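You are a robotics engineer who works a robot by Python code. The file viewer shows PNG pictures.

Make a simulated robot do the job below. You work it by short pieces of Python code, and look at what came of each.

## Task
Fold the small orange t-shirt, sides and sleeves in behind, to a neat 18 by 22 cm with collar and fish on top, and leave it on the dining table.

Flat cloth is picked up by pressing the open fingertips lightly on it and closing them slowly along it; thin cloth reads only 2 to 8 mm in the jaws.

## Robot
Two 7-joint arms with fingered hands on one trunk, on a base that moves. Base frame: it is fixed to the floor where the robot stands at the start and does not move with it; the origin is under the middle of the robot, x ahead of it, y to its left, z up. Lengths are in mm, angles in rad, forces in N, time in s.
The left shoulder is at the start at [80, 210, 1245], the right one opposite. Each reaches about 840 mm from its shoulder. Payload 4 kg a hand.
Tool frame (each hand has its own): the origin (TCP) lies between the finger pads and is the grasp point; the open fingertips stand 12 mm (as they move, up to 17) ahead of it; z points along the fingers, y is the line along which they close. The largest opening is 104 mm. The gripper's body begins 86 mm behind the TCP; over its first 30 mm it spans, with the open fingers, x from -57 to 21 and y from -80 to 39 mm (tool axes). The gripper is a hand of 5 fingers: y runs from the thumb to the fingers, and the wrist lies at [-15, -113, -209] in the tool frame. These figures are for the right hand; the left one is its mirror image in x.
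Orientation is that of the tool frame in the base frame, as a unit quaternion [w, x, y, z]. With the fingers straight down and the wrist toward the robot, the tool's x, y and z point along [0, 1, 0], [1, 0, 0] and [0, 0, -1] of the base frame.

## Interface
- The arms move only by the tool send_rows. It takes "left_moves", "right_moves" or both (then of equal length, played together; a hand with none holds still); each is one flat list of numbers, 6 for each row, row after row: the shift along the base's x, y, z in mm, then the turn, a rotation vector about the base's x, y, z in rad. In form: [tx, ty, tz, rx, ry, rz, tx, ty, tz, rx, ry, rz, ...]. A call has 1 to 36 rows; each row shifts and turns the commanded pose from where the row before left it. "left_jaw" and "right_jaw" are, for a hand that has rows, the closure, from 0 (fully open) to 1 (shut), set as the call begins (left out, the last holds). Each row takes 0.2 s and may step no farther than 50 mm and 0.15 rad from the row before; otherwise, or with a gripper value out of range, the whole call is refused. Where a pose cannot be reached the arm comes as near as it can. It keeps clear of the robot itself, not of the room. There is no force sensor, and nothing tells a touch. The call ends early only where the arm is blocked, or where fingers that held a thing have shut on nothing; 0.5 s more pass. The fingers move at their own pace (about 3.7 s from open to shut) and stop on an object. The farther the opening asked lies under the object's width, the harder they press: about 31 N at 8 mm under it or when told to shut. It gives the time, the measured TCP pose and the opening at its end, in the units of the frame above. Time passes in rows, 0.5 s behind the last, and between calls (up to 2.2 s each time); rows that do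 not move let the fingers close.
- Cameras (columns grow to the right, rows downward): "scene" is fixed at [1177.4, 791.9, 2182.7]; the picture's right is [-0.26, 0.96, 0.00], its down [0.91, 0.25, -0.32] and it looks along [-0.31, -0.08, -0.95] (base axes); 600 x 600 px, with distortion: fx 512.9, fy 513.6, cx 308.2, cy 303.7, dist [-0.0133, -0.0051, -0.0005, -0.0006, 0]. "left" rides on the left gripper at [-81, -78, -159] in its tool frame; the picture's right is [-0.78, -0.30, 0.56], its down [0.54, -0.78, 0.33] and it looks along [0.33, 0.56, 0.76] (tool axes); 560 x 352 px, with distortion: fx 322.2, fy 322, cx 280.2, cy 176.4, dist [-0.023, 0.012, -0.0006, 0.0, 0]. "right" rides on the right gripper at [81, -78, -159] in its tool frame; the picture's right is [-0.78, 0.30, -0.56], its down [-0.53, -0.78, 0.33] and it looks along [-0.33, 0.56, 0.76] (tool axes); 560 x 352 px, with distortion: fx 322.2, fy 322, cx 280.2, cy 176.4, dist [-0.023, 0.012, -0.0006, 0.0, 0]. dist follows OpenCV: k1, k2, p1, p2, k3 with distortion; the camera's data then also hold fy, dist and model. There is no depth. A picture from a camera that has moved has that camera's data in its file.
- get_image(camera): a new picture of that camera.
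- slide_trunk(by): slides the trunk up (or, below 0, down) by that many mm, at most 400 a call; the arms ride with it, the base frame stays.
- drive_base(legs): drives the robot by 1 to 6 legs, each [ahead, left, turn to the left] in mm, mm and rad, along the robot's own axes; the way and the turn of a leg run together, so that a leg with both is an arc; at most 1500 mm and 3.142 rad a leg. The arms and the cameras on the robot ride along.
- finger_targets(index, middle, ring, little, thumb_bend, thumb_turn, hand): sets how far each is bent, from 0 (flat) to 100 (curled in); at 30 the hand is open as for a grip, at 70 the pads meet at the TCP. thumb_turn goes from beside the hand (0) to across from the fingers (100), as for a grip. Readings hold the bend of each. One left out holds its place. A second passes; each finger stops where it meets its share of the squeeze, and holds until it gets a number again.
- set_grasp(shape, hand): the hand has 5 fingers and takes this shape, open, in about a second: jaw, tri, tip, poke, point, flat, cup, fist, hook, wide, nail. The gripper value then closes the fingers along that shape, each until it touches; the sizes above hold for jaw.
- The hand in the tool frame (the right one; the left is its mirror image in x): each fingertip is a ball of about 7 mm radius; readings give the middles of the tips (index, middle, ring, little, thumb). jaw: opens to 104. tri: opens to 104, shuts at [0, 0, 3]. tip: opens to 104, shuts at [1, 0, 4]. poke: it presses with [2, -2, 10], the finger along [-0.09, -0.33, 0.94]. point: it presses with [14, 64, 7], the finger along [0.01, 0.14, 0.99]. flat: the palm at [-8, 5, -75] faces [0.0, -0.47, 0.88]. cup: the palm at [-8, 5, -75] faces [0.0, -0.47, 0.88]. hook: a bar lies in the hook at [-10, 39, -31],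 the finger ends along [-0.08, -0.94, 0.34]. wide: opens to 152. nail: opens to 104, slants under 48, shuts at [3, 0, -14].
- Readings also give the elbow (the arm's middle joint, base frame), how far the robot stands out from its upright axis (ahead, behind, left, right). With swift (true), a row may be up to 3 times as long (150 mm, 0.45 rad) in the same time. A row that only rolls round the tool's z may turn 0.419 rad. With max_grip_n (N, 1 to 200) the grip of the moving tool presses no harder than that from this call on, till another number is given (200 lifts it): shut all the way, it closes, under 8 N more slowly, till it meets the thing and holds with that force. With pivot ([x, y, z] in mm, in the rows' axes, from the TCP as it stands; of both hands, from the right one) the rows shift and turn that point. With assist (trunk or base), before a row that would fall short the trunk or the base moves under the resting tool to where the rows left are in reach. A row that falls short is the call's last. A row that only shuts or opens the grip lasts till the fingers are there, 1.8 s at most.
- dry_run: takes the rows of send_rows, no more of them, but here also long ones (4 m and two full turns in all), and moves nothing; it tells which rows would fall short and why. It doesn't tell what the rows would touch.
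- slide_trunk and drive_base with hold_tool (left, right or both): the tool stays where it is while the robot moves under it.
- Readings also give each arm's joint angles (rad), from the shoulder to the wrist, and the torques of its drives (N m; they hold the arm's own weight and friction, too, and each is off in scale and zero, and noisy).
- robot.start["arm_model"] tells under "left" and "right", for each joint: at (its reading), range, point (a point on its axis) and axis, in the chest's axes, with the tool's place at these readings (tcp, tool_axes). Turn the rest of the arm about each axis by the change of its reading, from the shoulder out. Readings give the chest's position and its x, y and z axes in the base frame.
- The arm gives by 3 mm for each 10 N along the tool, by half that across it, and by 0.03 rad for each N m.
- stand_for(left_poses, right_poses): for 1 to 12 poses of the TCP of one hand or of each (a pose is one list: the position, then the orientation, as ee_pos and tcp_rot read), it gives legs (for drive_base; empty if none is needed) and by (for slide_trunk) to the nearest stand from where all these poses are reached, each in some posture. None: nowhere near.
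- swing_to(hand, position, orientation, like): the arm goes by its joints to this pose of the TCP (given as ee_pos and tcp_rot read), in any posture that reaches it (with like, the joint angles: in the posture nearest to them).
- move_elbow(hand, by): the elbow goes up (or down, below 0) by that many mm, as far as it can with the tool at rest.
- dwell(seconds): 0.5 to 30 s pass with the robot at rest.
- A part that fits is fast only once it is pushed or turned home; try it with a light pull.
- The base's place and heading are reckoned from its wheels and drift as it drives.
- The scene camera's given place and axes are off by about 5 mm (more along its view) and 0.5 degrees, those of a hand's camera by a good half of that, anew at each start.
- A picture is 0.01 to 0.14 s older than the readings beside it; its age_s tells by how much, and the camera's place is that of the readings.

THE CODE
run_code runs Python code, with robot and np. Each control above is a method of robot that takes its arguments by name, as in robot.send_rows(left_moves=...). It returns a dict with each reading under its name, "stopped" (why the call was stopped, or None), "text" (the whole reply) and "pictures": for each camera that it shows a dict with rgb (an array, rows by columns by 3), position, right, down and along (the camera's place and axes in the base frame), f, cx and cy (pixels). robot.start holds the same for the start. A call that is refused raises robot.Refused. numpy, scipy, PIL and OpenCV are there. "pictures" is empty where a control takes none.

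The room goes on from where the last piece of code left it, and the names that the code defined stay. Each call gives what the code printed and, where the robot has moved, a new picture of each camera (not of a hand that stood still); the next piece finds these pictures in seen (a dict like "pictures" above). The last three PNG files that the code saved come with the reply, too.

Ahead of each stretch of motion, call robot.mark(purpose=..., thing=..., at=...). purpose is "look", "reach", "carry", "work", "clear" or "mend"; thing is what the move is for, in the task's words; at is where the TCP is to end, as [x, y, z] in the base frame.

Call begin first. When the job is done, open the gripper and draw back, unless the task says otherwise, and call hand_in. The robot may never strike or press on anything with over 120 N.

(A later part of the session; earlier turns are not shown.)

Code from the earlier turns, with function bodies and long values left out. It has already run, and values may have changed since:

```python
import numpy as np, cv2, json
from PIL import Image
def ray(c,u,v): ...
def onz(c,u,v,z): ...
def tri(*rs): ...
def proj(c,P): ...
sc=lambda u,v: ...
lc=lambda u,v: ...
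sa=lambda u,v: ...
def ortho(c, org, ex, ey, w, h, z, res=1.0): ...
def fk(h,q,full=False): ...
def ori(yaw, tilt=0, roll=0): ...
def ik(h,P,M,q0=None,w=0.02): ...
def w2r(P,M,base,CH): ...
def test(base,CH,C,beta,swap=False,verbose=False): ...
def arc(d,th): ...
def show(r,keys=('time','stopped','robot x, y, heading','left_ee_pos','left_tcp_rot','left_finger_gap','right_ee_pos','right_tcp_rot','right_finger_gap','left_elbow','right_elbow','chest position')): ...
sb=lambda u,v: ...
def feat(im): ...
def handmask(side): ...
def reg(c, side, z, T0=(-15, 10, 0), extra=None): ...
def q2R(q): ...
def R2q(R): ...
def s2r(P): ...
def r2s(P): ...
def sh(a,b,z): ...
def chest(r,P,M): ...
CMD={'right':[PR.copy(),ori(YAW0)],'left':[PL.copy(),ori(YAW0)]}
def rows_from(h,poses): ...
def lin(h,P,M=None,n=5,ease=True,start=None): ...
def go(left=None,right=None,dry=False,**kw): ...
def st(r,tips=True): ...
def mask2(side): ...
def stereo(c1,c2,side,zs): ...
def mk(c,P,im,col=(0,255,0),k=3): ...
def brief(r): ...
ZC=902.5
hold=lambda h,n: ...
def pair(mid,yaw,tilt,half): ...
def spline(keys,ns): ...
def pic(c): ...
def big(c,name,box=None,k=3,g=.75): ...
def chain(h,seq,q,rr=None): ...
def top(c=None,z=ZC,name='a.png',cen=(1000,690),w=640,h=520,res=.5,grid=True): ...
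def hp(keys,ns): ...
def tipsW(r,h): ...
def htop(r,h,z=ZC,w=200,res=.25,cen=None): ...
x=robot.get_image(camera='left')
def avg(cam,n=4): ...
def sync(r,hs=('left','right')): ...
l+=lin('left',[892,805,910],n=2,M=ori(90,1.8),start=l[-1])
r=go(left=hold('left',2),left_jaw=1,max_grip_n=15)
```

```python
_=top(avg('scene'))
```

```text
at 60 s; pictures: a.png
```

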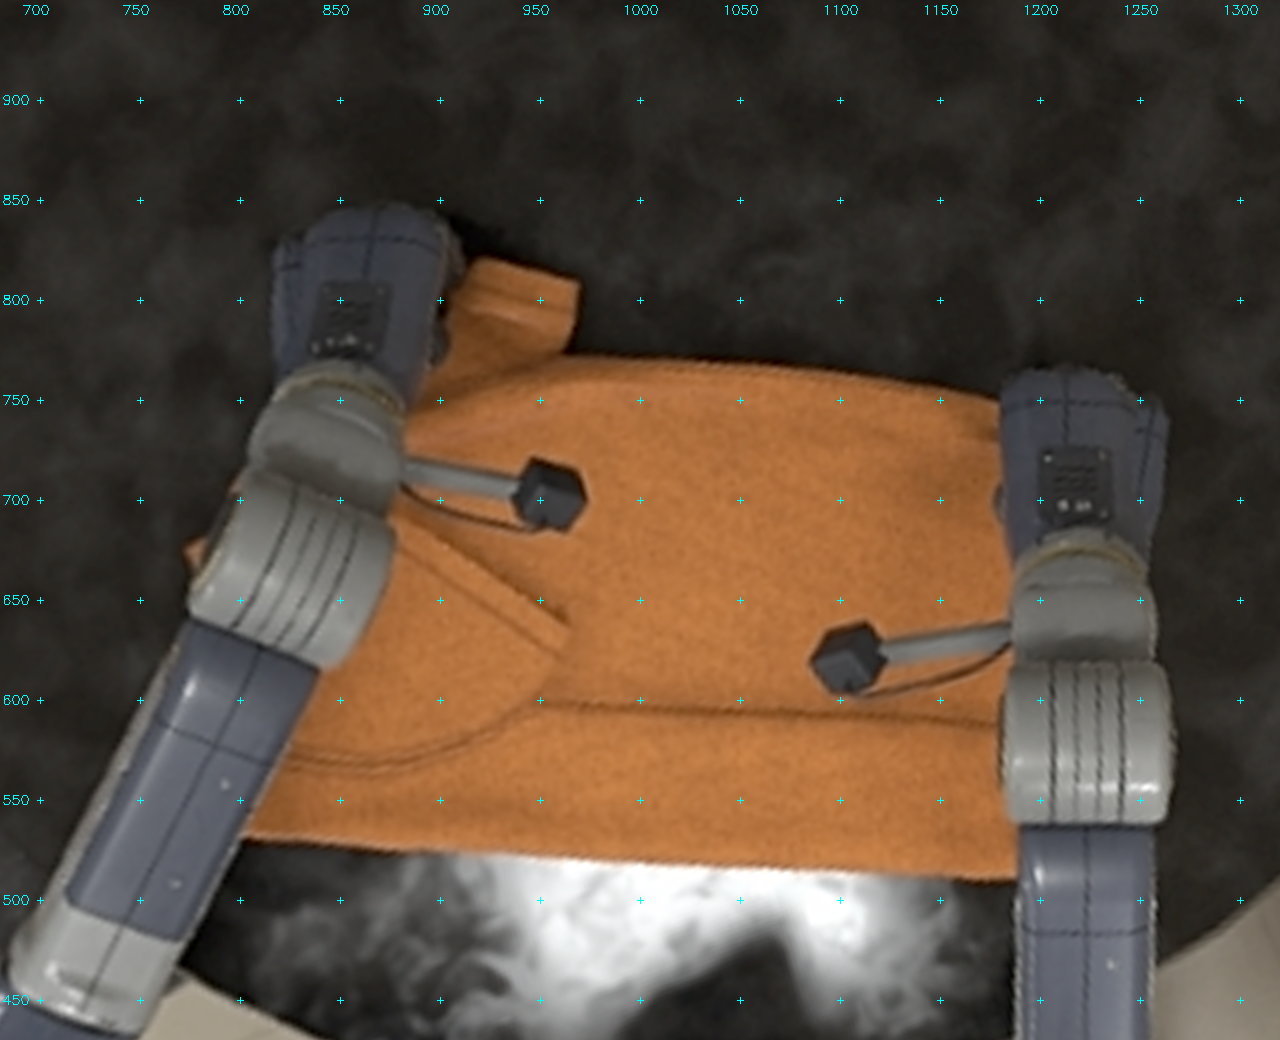

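```python
def foldarc(P0_,P1,H,y0,y1,t0,t1,n):
    out=[]
    for t in np.arange(1,n+1)/n:
        f=(1-np.cos(np.pi*t))/2;P=np.array(P0_)+(np.array(P1)-P0_)*f;P[2]+=H*np.sin(np.pi*t)
        g=np.clip(t/.9,0,1);g=g*g*(3-2*g)
        out.append((P,ori(y0+(y1-y0)*f,t0+(t1-t0)*g)))
    return out
aL=foldarc([892,805,913.],[877,601,928.],78,90,87,1.8,35,16)
aR=foldarc([1192.8,732,914.],[1188,638,924.],38,90,87,0,35,16)
print(go(left=aL,right=aR,dry=True)['text'])
robot.mark(purpose='work',thing='orange t-shirt, fold the second side and sleeve in',at=[1188,638,924])
r=go(left=aL[:5],right=aR[:5]);st(r)
```

```text
every row is in reach
left fingertips at the last pose, as now bent (base frame): [[884.0, 606.0, 926.0], [865.0, 605.0, 926.0], [849.0, 601.0, 927.0], [834.0, 598.0, 939.0], [877.0, 595.0, 919.0]]
right fingertips at the last pose, as now bent (base frame): [[1181.0, 643.0, 921.0], [1200.0, 641.0, 920.0], [1216.0, 636.0, 921.0], [1230.0, 631.0, 934.0], [1189.0, 636.0, 918.0]]
t 62.4 stopped None {"left joints allow a turn about the tool's z of": [3.316, -2.618], "right joints allow a turn about the tool's z of": [3.316, -3.491]}
left [888.7 758.5 981.3] err [ 0.03 -1.17  0.11] [-0.12 -0.3   0.18] gap 0.0 tq [0.09, 9.82, 1.77, 5.48, -0.56, 0.91, -0.03]
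   tips [[-1.7, 5.5, 5.4], [11.9, 0.7, 4.2], [27.4, -1.3, 0.5], [43.1, 1.7, -12.1], [0.7, -8.3, 4.2]] [67.0, 71.0, 72.0, 72.0, 70.0, 100.0]
right [1191.9  710.6  946.8] err [ 0.17 -0.51 -1.02] [ 0.03  0.19 -0.24] gap 0.0 tq [0.23, 7.31, 0.31, 5.39, -0.04, 1.02, 0.03]
   tips [[7.0, 2.0, 4.1], [-12.0, 0.9, 4.9], [-28.3, -1.3, 0.5], [-41.6, 2.6, -12.1], [-0.5, -4.2, 3.1]] [70.0, 71.0, 72.0, 72.0, 70.0, 100.0]
at 62 s; pictures: scene, right, left
```

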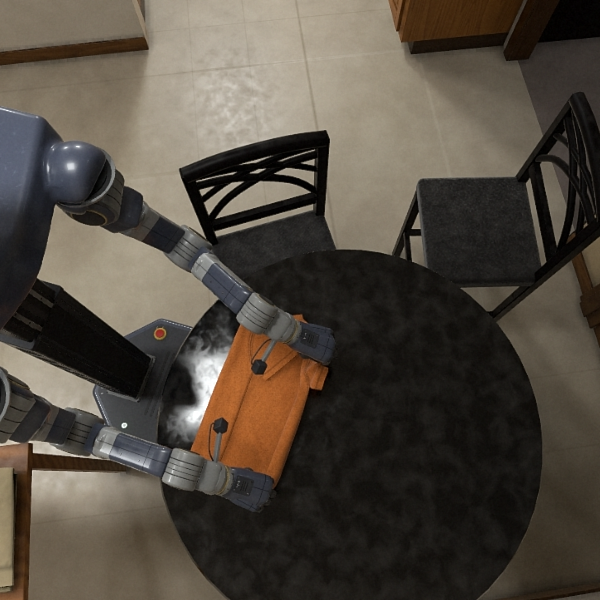

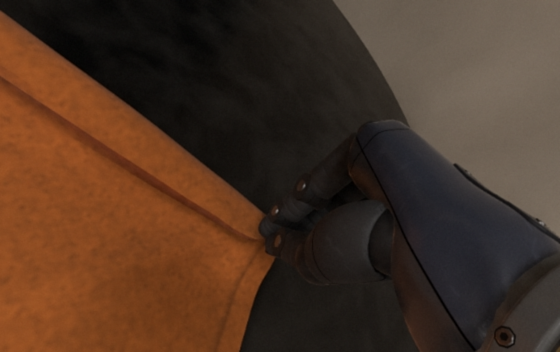

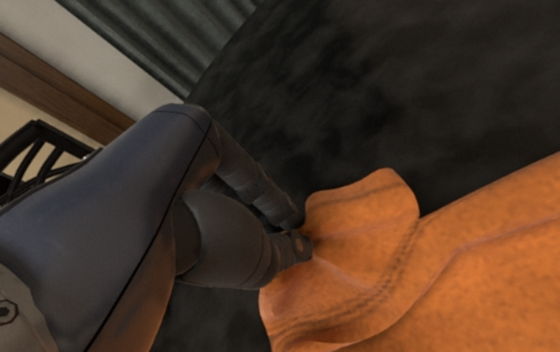

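```python
_=top(name='b.png')
r=go(left=aL[5:],right=aR[5:]);st(r)
_=top(avg('scene'))
```

```text
t 65.7 stopped None {"left joints allow a turn about the tool's z of": [0.175, 0.0], "right joints allow a turn about the tool's z of": [0.0, 0.0]}
left [877.5 599.7 928. ] err [ 0.5 -1.3  0. ] [0.06 0.09 0.03] gap 0.0 tq [0.09, -0.88, -1.01, 6.18, -0.01, 1.25, -0.04]
   tips [[-1.7, 5.5, 5.4], [11.9, 0.7, 4.2], [27.4, -1.3, 0.5], [43.1, 1.7, -12.1], [0.7, -8.3, 4.2]] [66.0, 71.0, 72.0, 72.0, 70.0, 100.0]
right [1187.7  638.3  923.1] err [-0.3  0.3 -0.9] [-0.09 -0.01 -0.01] gap 0.0 tq [0.5, 1.28, -0.31, 6.05, -0.03, 1.19, 0.04]
   tips [[7.0, 2.0, 4.1], [-12.6, 0.9, 4.6], [-28.3, -1.3, 0.5], [-41.6, 2.6, -12.1], [-0.5, -4.2, 3.1]] [70.0, 71.0, 72.0, 72.0, 70.0, 100.0]
at 66 s; pictures: scene, right, left, b.png, a.png
```

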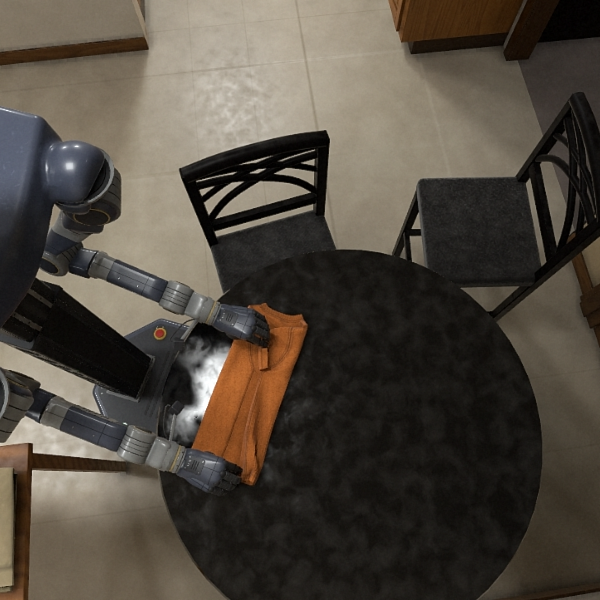

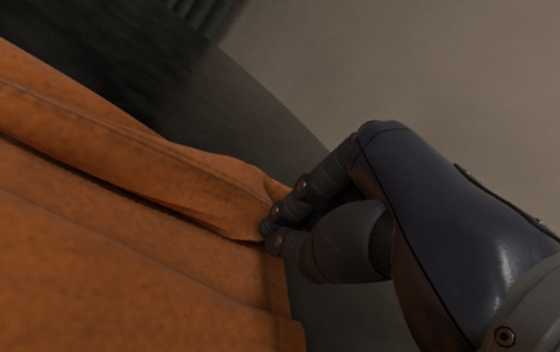

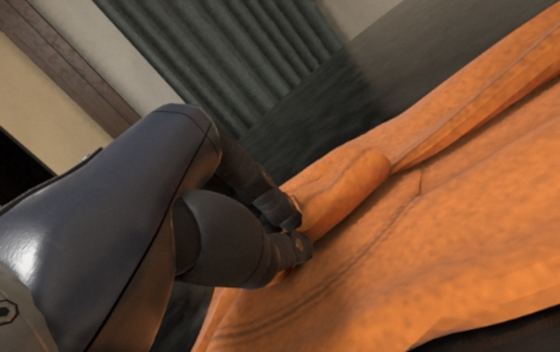

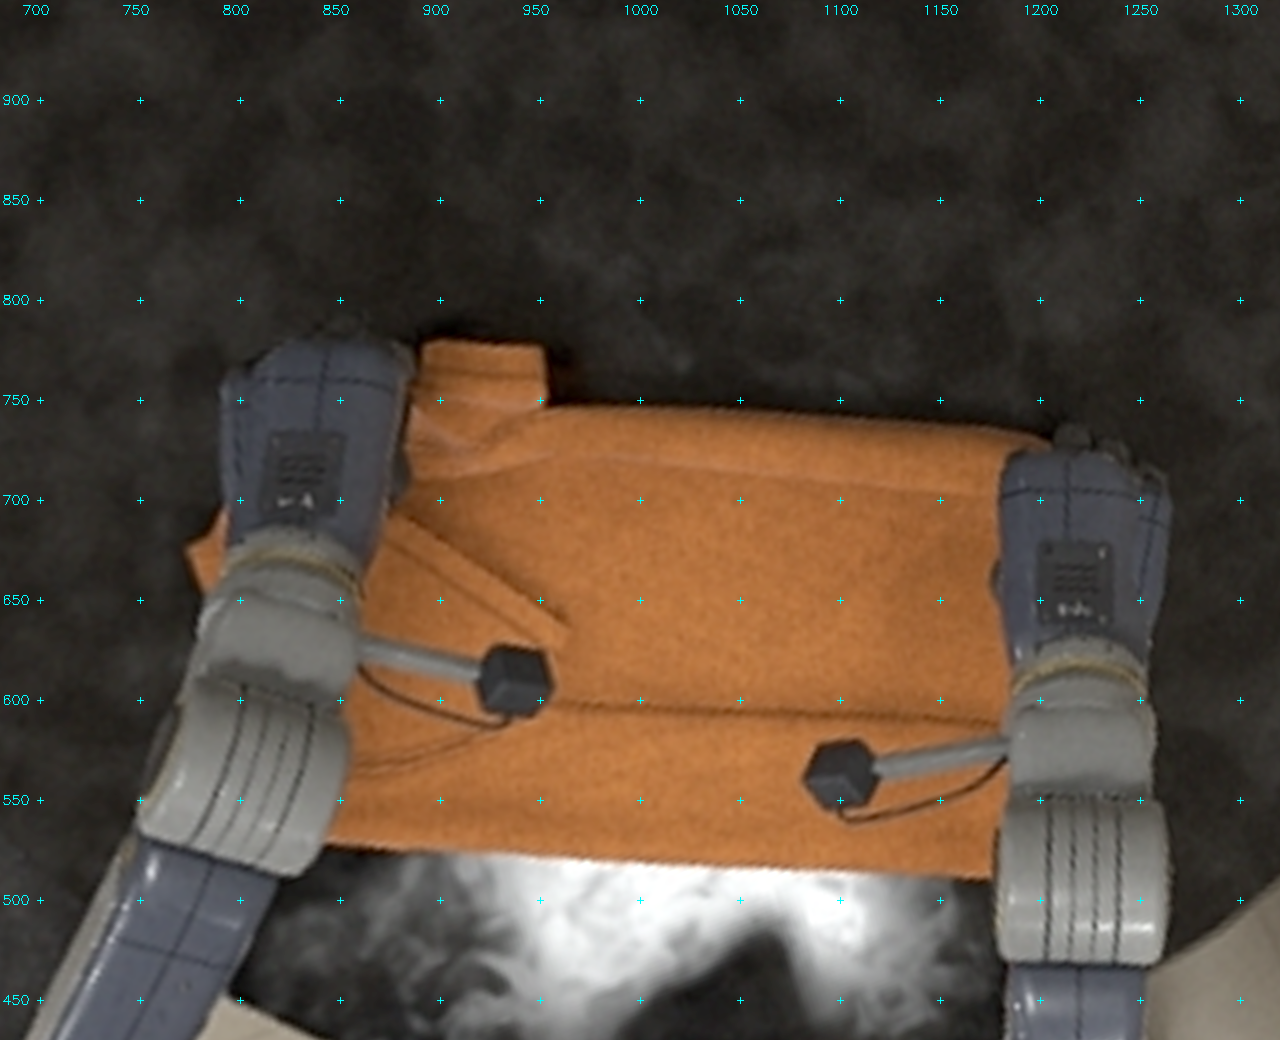

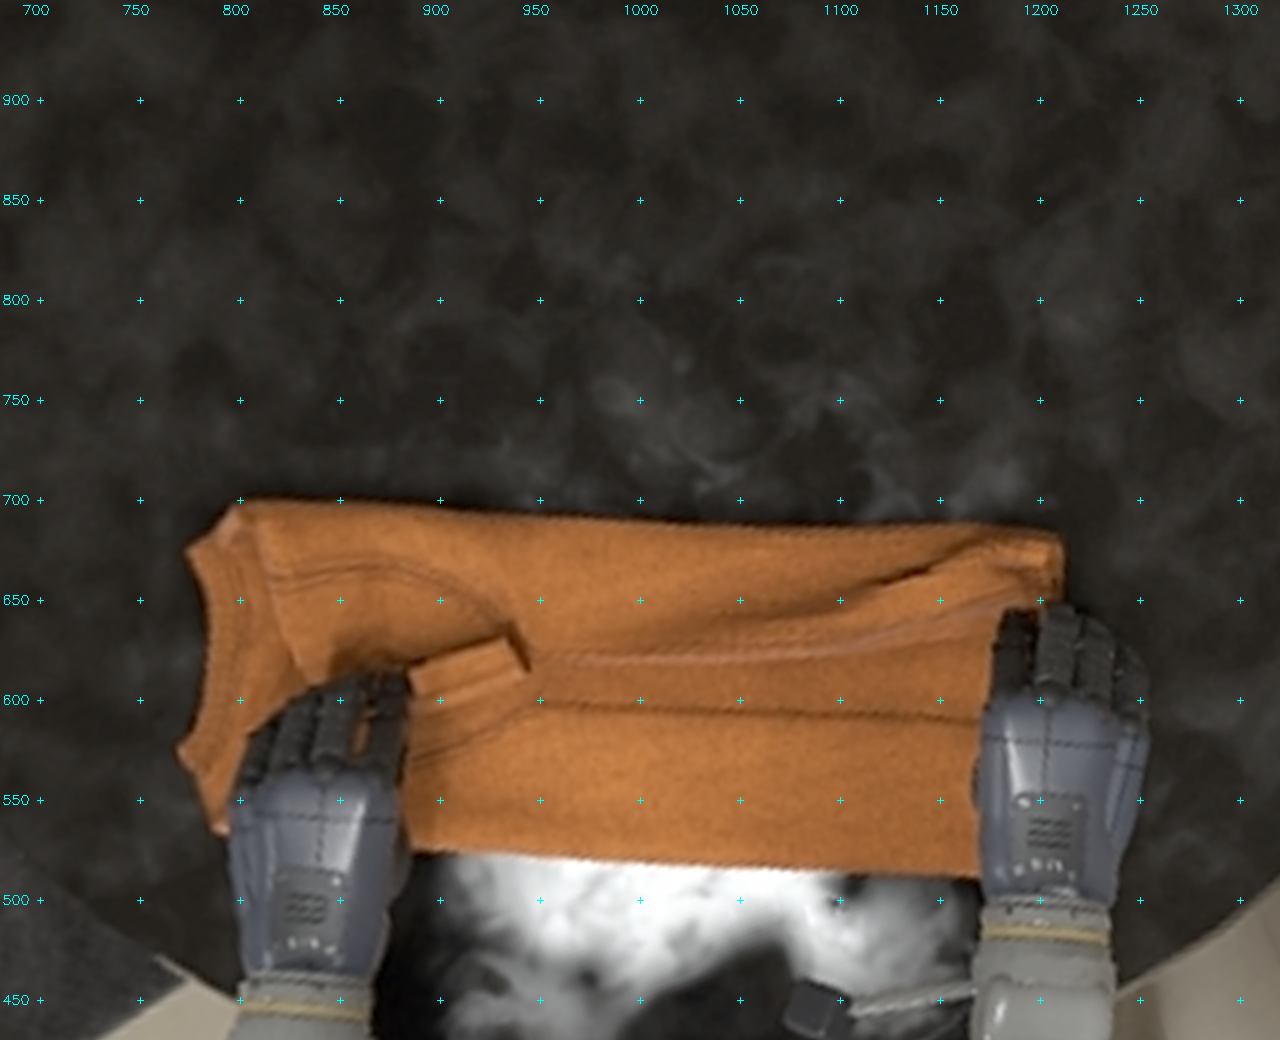

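```python
big(avg('left'),'a.png',(180,20,560,352),3,.7);big(avg('right'),'b.png',(0,20,380,352),3,.6);big(avg('scene'),'c.png',(170,290,330,500),7,.8)
```

```text
at 66 s; pictures: a.png, b.png, c.png
```

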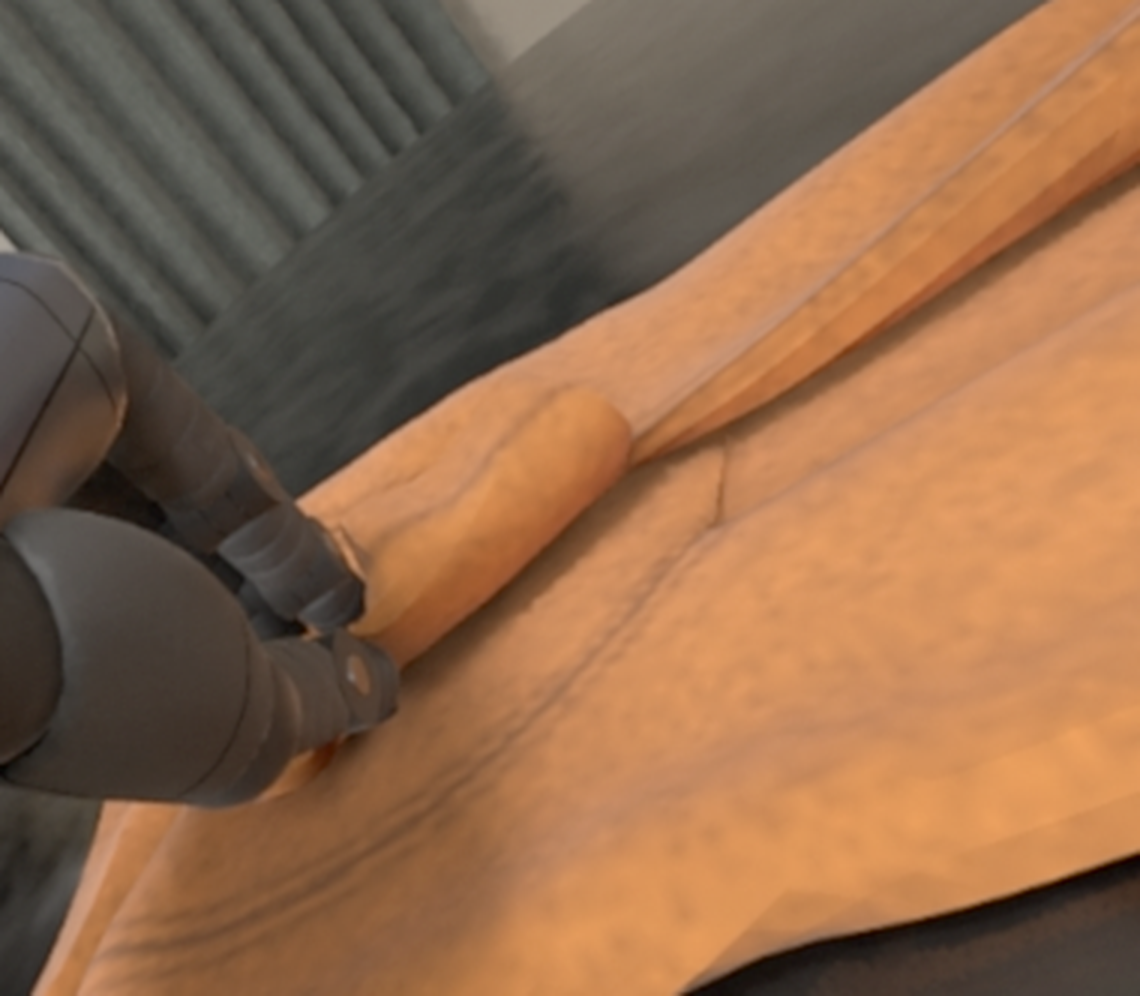

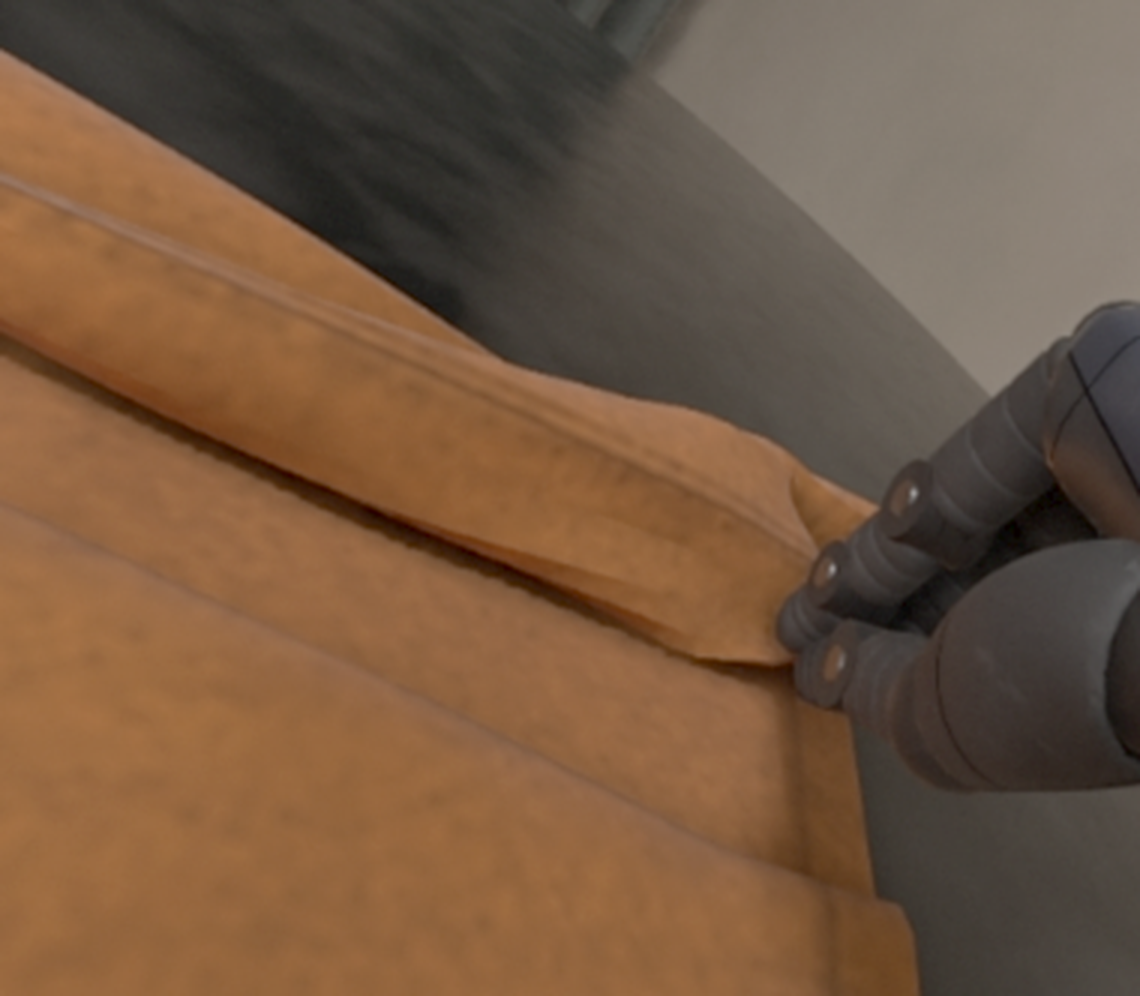

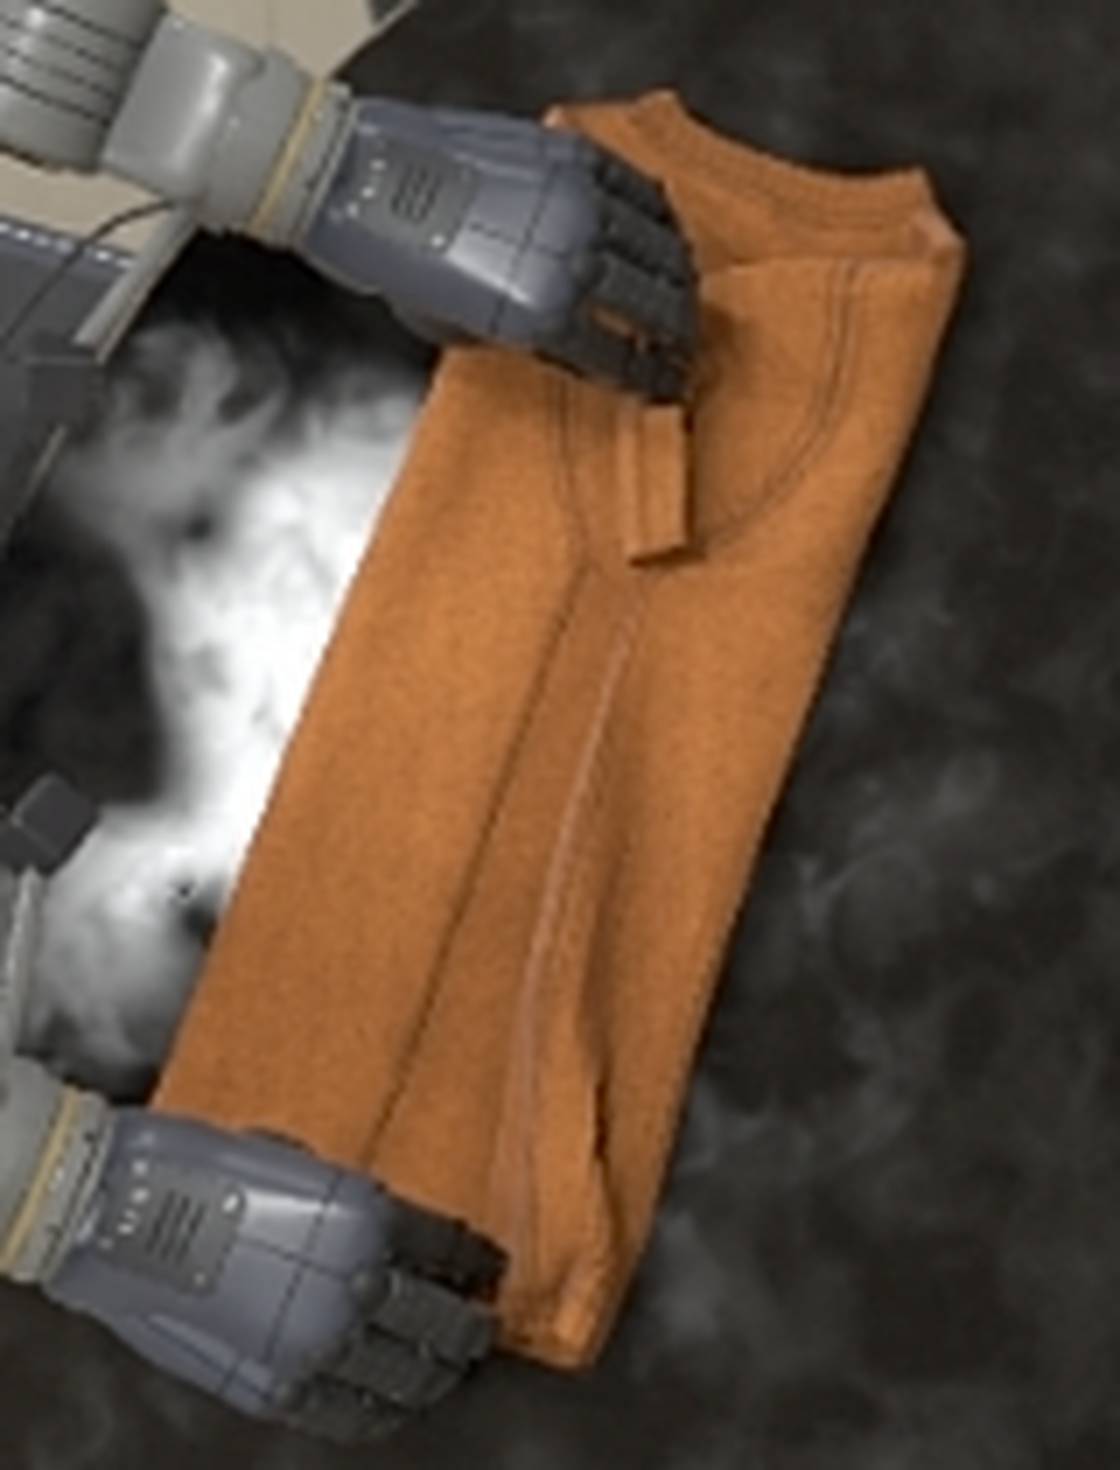

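```python
l=hp([[877,601,928,87,35],[878,612,940,87,35],[879,619,929,87,35]],[2,2])
rt=hp([[1188,638,924,87,35],[1188.5,640,929,87,35],[1189,641,925,87,35]],[2,2])
r=go(left=l,right=rt);st(r,False)
def outline(c=None,z=ZC,cen=(1000,640),w=640,h=400,res=.5):
    o=top(avg('scene') if c is None else c,z,None,cen,w,h,res,False).astype(np.float32)
    m=((o[...,0]-o[...,2])>50).astype(np.uint8)
    n,lab,stt,_=cv2.connectedComponentsWithStats(m);m=lab==1+np.argmax(stt[1:,4])
    v,u=np.nonzero(m);return np.c_[cen[0]-w/2+u*res,cen[1]+h/2-v*res]
def widths(P,xs):
    for X in xs:
        y=P[np.abs(P[:,0]-X)<.6,1]
        if len(y):print(X,y.min(),y.max(),y.max()-y.min())
widths(outline(),[800,850,900,950,1000,1050,1100,1150,1200]);_=top(avg('scene'))
```

```text
t 67.5 stopped None {"left joints allow a turn about the tool's z of": [0.0, 0.0], "right joints allow a turn about the tool's z of": [0.0, 0.0]}
left [879.5 618.4 928.3] err [ 0.5 -0.6 -0.7] [0.06 0.06 0.13] gap 0.0 tq [0.46, 0.18, -1.49, 6.36, -0.08, 1.31, 0.0]
right [1188.9  641.6  924.1] err [-0.1  0.6 -0.9] [-0.09 -0.01 -0.01] gap 0.0 tq [0.24, 0.95, -0.18, 6.39, 0.02, 1.26, 0.01]
800 580.5 698.5 118.0
850 630.5 699.5 69.0
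900 524.0 698.0 174.0
950 521.5 694.5 173.0
1000 519.0 693.0 174.0
1050 516.5 689.0 172.5
1100 514.5 688.0 173.5
1150 513.0 688.0 175.0
1200 648.0 688.5 40.5
at 68 s; pictures: scene, right, left, a.png
```

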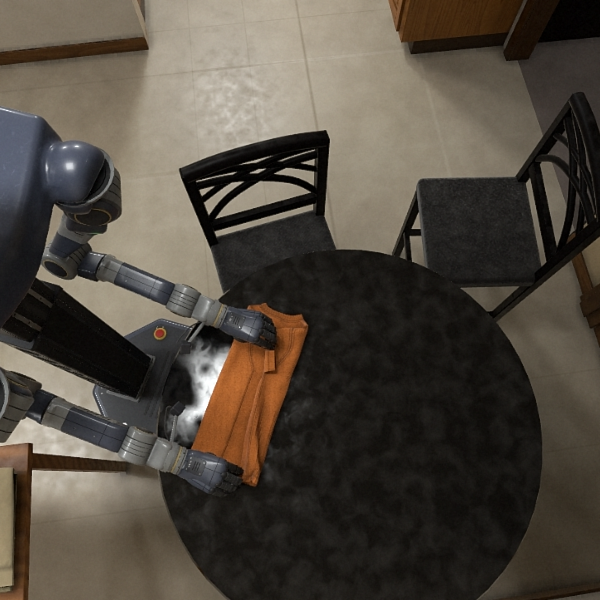

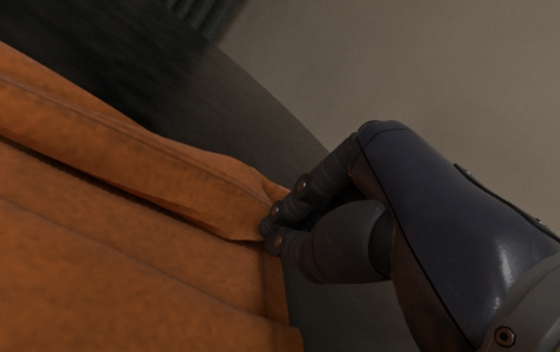

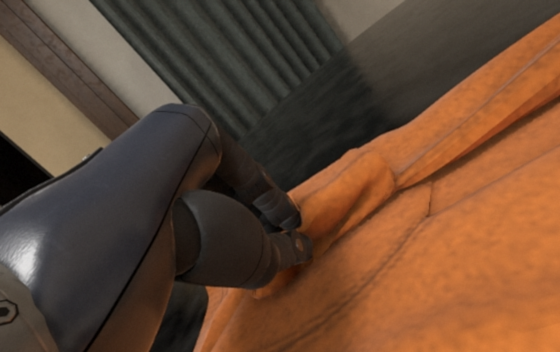

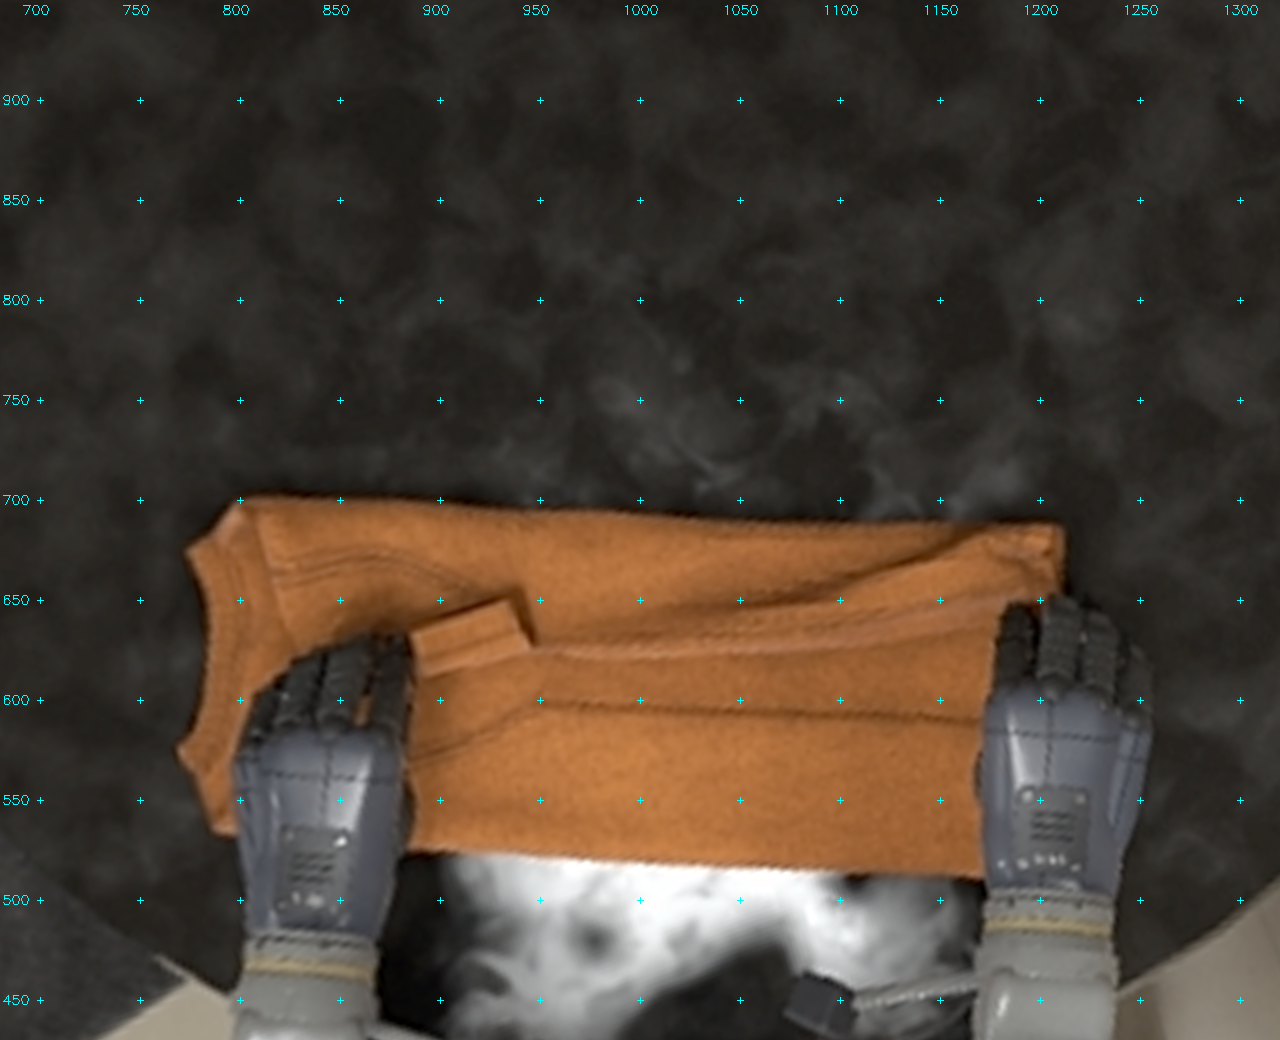

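```python
robot.mark(purpose='mend',thing='orange t-shirt, set the second fold to 18 cm',at=[880,624,929])
l=hp([[879,619,929,87,35],[884,655,972,87,32],[886,678,985,87,30]],[3,2])
rt=hp([[1189,641,925,87,35],[1190,655,936,87,33],[1190,663,940,87,32]],[3,2])
r=go(left=l,right=rt)
widths(outline(),[800,850,900,950,1000,1050,1100,1150,1200]);_=top(avg('scene'))
```

```text
800 663.0 708.5 45.5
850 693.0 713.5 20.5
900 523.5 712.0 188.5
950 521.5 707.5 186.0
1000 519.0 707.5 188.5
1050 516.5 706.0 189.5
1100 515.5 703.0 187.5
1150 513.0 707.5 194.5
1200 670.0 710.0 40.0
at 69 s; pictures: scene, right, left, a.png
```

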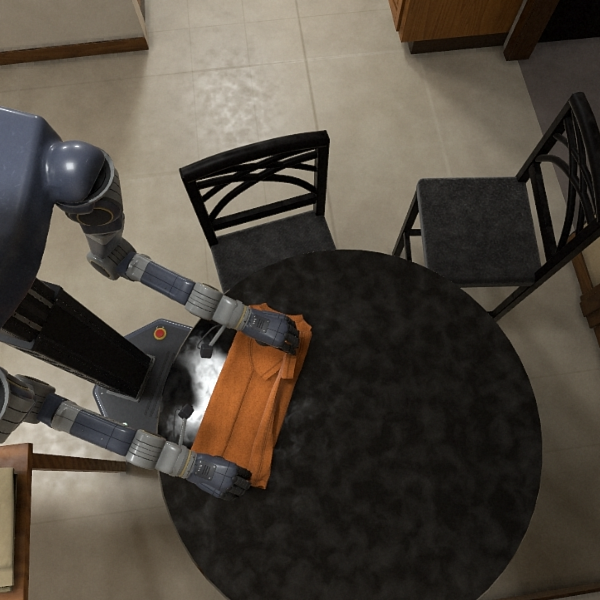

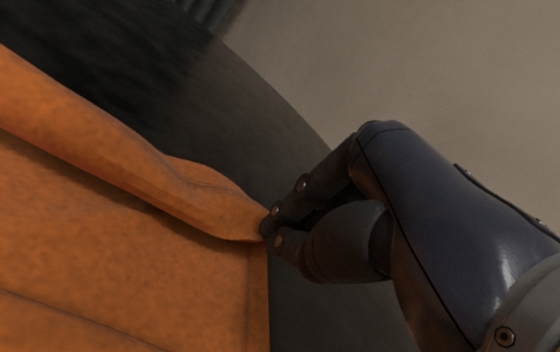

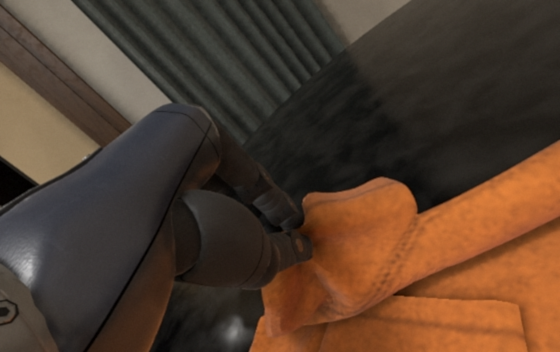

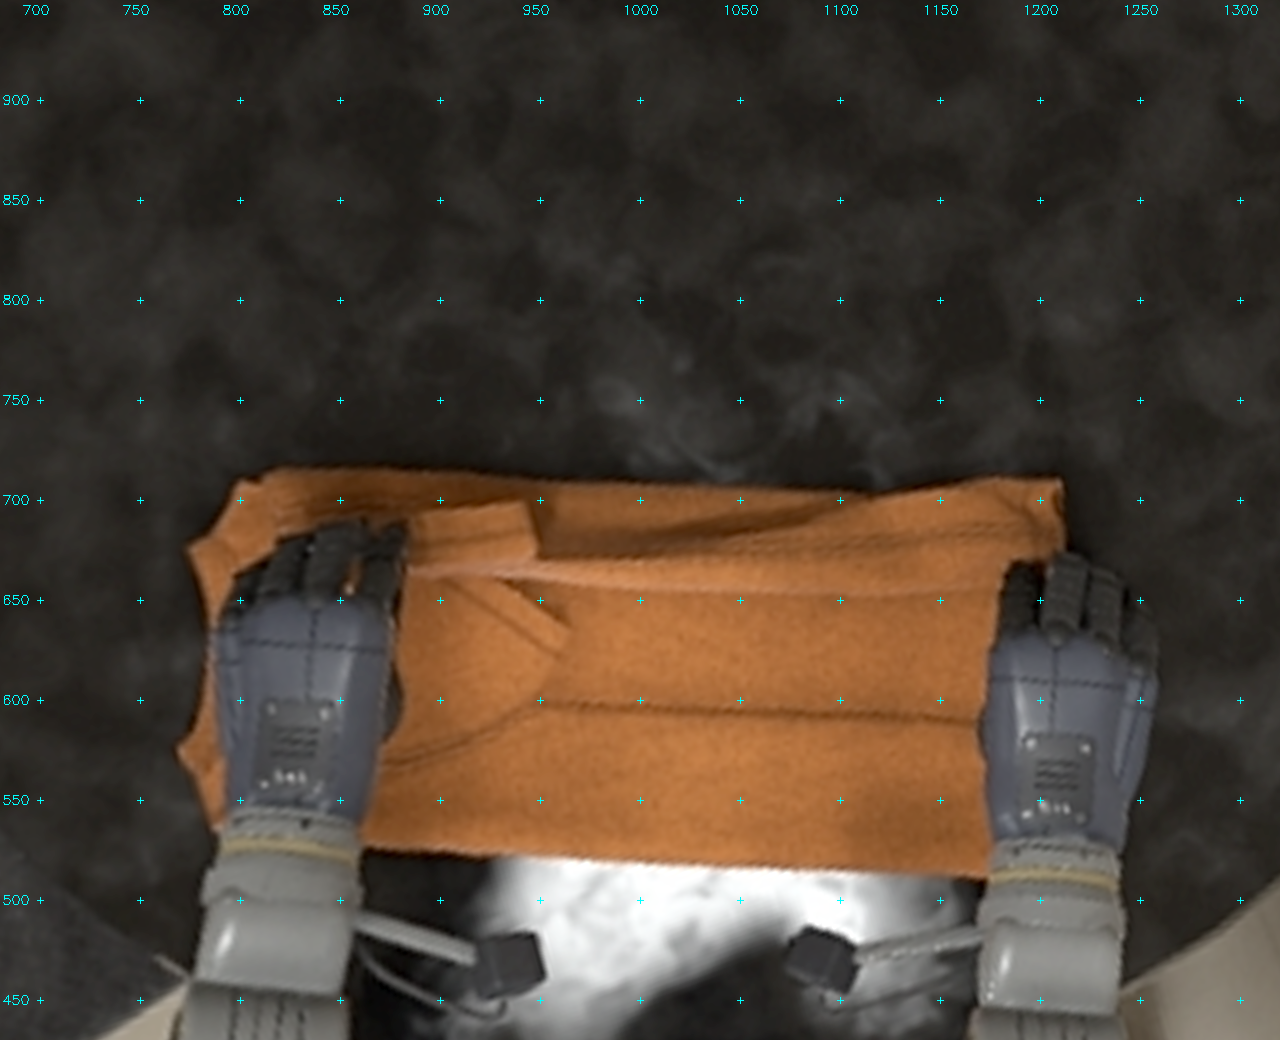

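```python
l=hp([[886,678,985,87,30],[883,646,960,87,34],[880,623,930,87,37]],[3,3])
rt=hp([[1190,663,940,87,32],[1189.5,652,933,87,35],[1189,645,924.5,87,37]],[3,3])
r=go(left=l,right=rt)
widths(outline(),[800,850,900,950,1000,1050,1100,1150,1200]);_=top(avg('scene'))
```

```text
800 585.0 707.5 122.5
850 634.5 711.0 76.5
900 524.0 707.5 183.5
950 522.0 701.0 179.0
1000 519.0 700.0 181.0
1050 516.5 698.0 181.5
1100 514.5 699.0 184.5
1150 513.0 696.0 183.0
1200 651.5 691.5 40.0
at 71 s; pictures: scene, right, left, a.png
```

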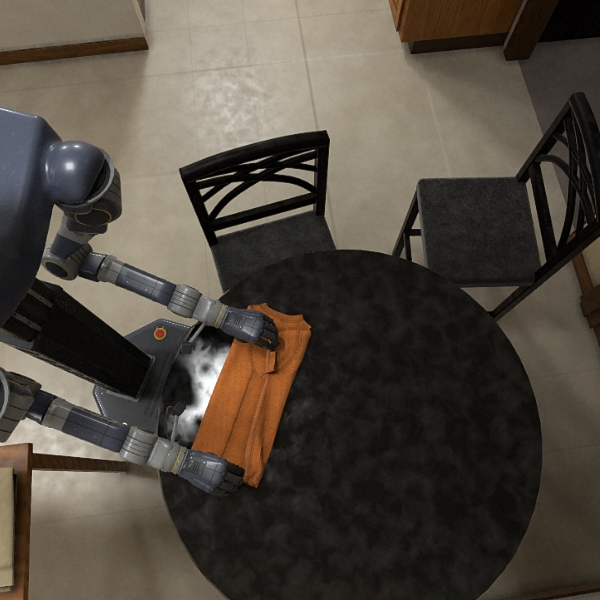

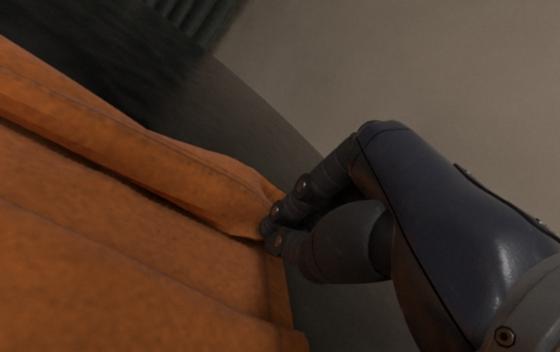

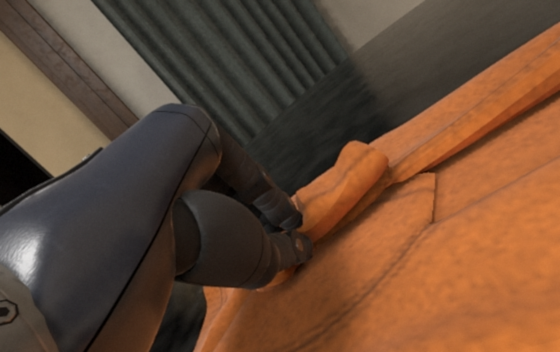

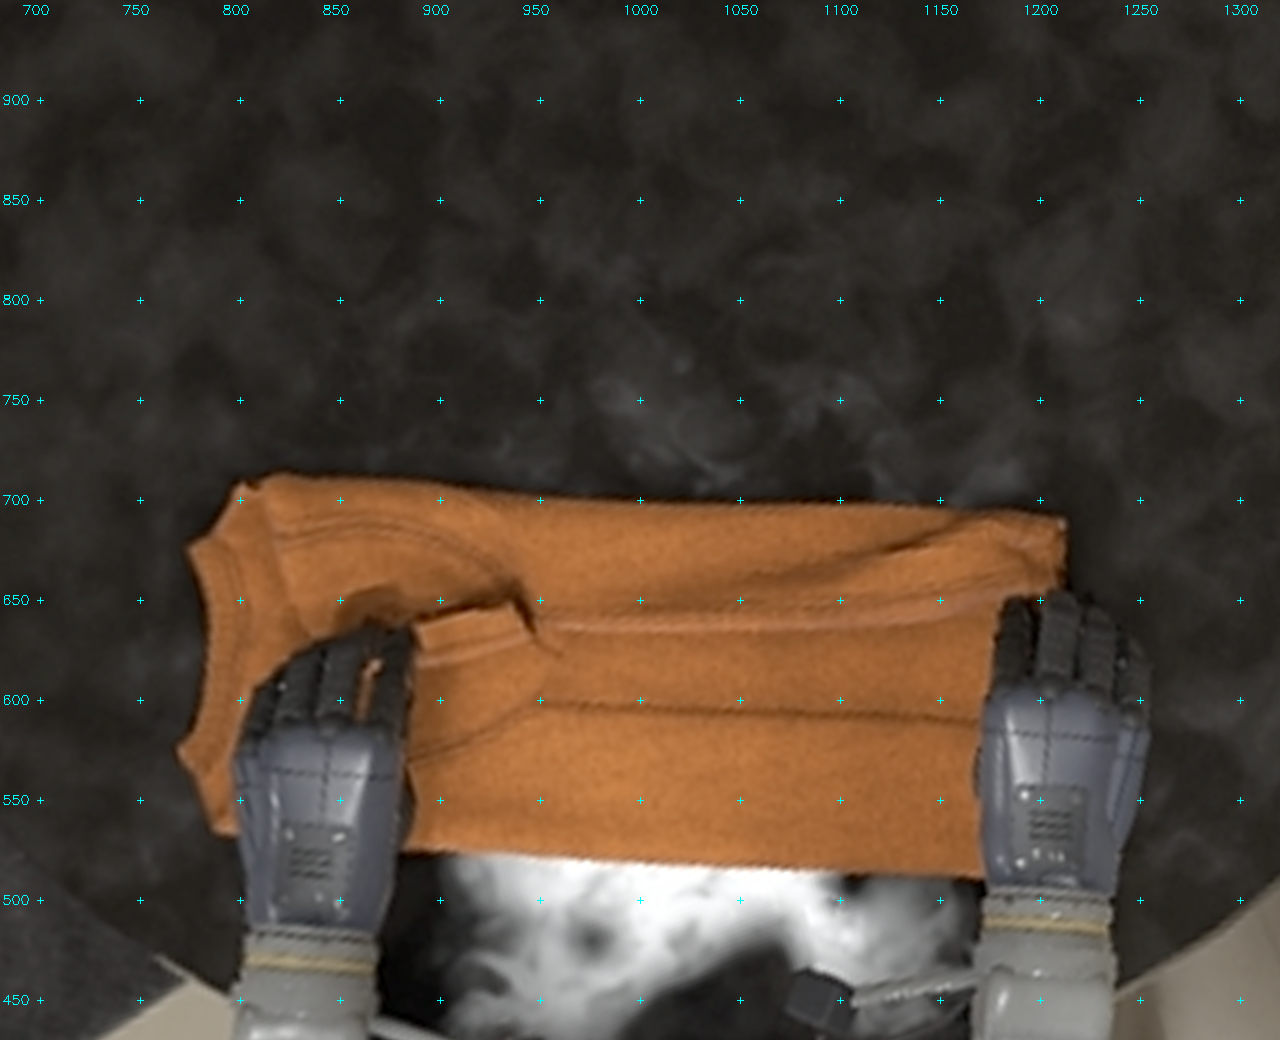

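```python
robot.mark(purpose='clear',thing='orange t-shirt, second fold',at=[1187,565,975])
l=hold('left',1)+hp([[880,623,930,87,37],[878.5,595,932,87,36],[876,550,938,87,33],[875,530,980,87,28]],[3,4,3])
rt=hold('right',1)+hp([[1189,645,924.5,87,37],[1188.5,625,927,87,36],[1187,590,934,87,33],[1187,565,975,87,28]],[3,4,3])
print(go(left=l,right=rt,dry=True)['text'][:200])
r=go(left=l,right=rt,left_jaw=.8,right_jaw=.8);st(r)
widths(outline(),[800,850,900,950,1000,1050,1100,1150,1200]);_=top(avg('scene'))
```

```text
every row is in reach
left fingertips at the last pose, as now bent (base frame): [[878.0, 537.0, 978.0], [863.0, 533.0, 977.0], [847.0, 530.0, 979.0], [832.0, 528.0, 991.0], [874.0, 525.0, 972.0]]
ri
t 74.9 stopped None {"left joints allow a turn about the tool's z of": [1.92, 0.0], "right joints allow a turn about the tool's z of": [0.0, -2.269]}
left [875.2 530.3 979.6] err [ 0.2  0.3 -0.4] [-0.1  -0.06 -0.09] gap 22.9 tq [0.14, -1.95, -1.27, 6.01, 0.0, 1.25, -0.1]
   tips [[-6.2, 16.2, 3.9], [10.9, 16.8, 3.6], [27.0, 18.6, 0.0], [42.3, 19.7, -12.3], [-0.1, -18.2, 3.3]] [63.0, 62.0, 62.0, 62.0, 61.0, 100.0]
right [1186.4  564.3  974.2] err [-0.6 -0.7 -0.8] [-0.09  0.14  0.08] gap 22.1 tq [0.18, -1.21, -0.31, 6.15, 0.05, 1.26, -0.01]
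   tips [[6.7, 17.7, 3.8], [-11.1, 17.1, 4.2], [-28.2, 18.4, 0.4], [-42.6, 18.8, -11.9], [-0.3, -19.1, 3.5]] [62.0, 62.0, 62.0, 62.0, 61.0, 100.0]
800 532.0 707.5 175.5
850 546.0 711.0 165.0
900 523.5 708.0 184.5
950 521.5 702.5 181.0
1000 517.5 702.0 184.5
1050 514.5 700.0 185.5
1100 511.0 699.0 188.0
1150 507.5 693.0 185.5
1200 576.0 681.0 105.0
at 75 s; pictures: scene, right, left, a.png
```

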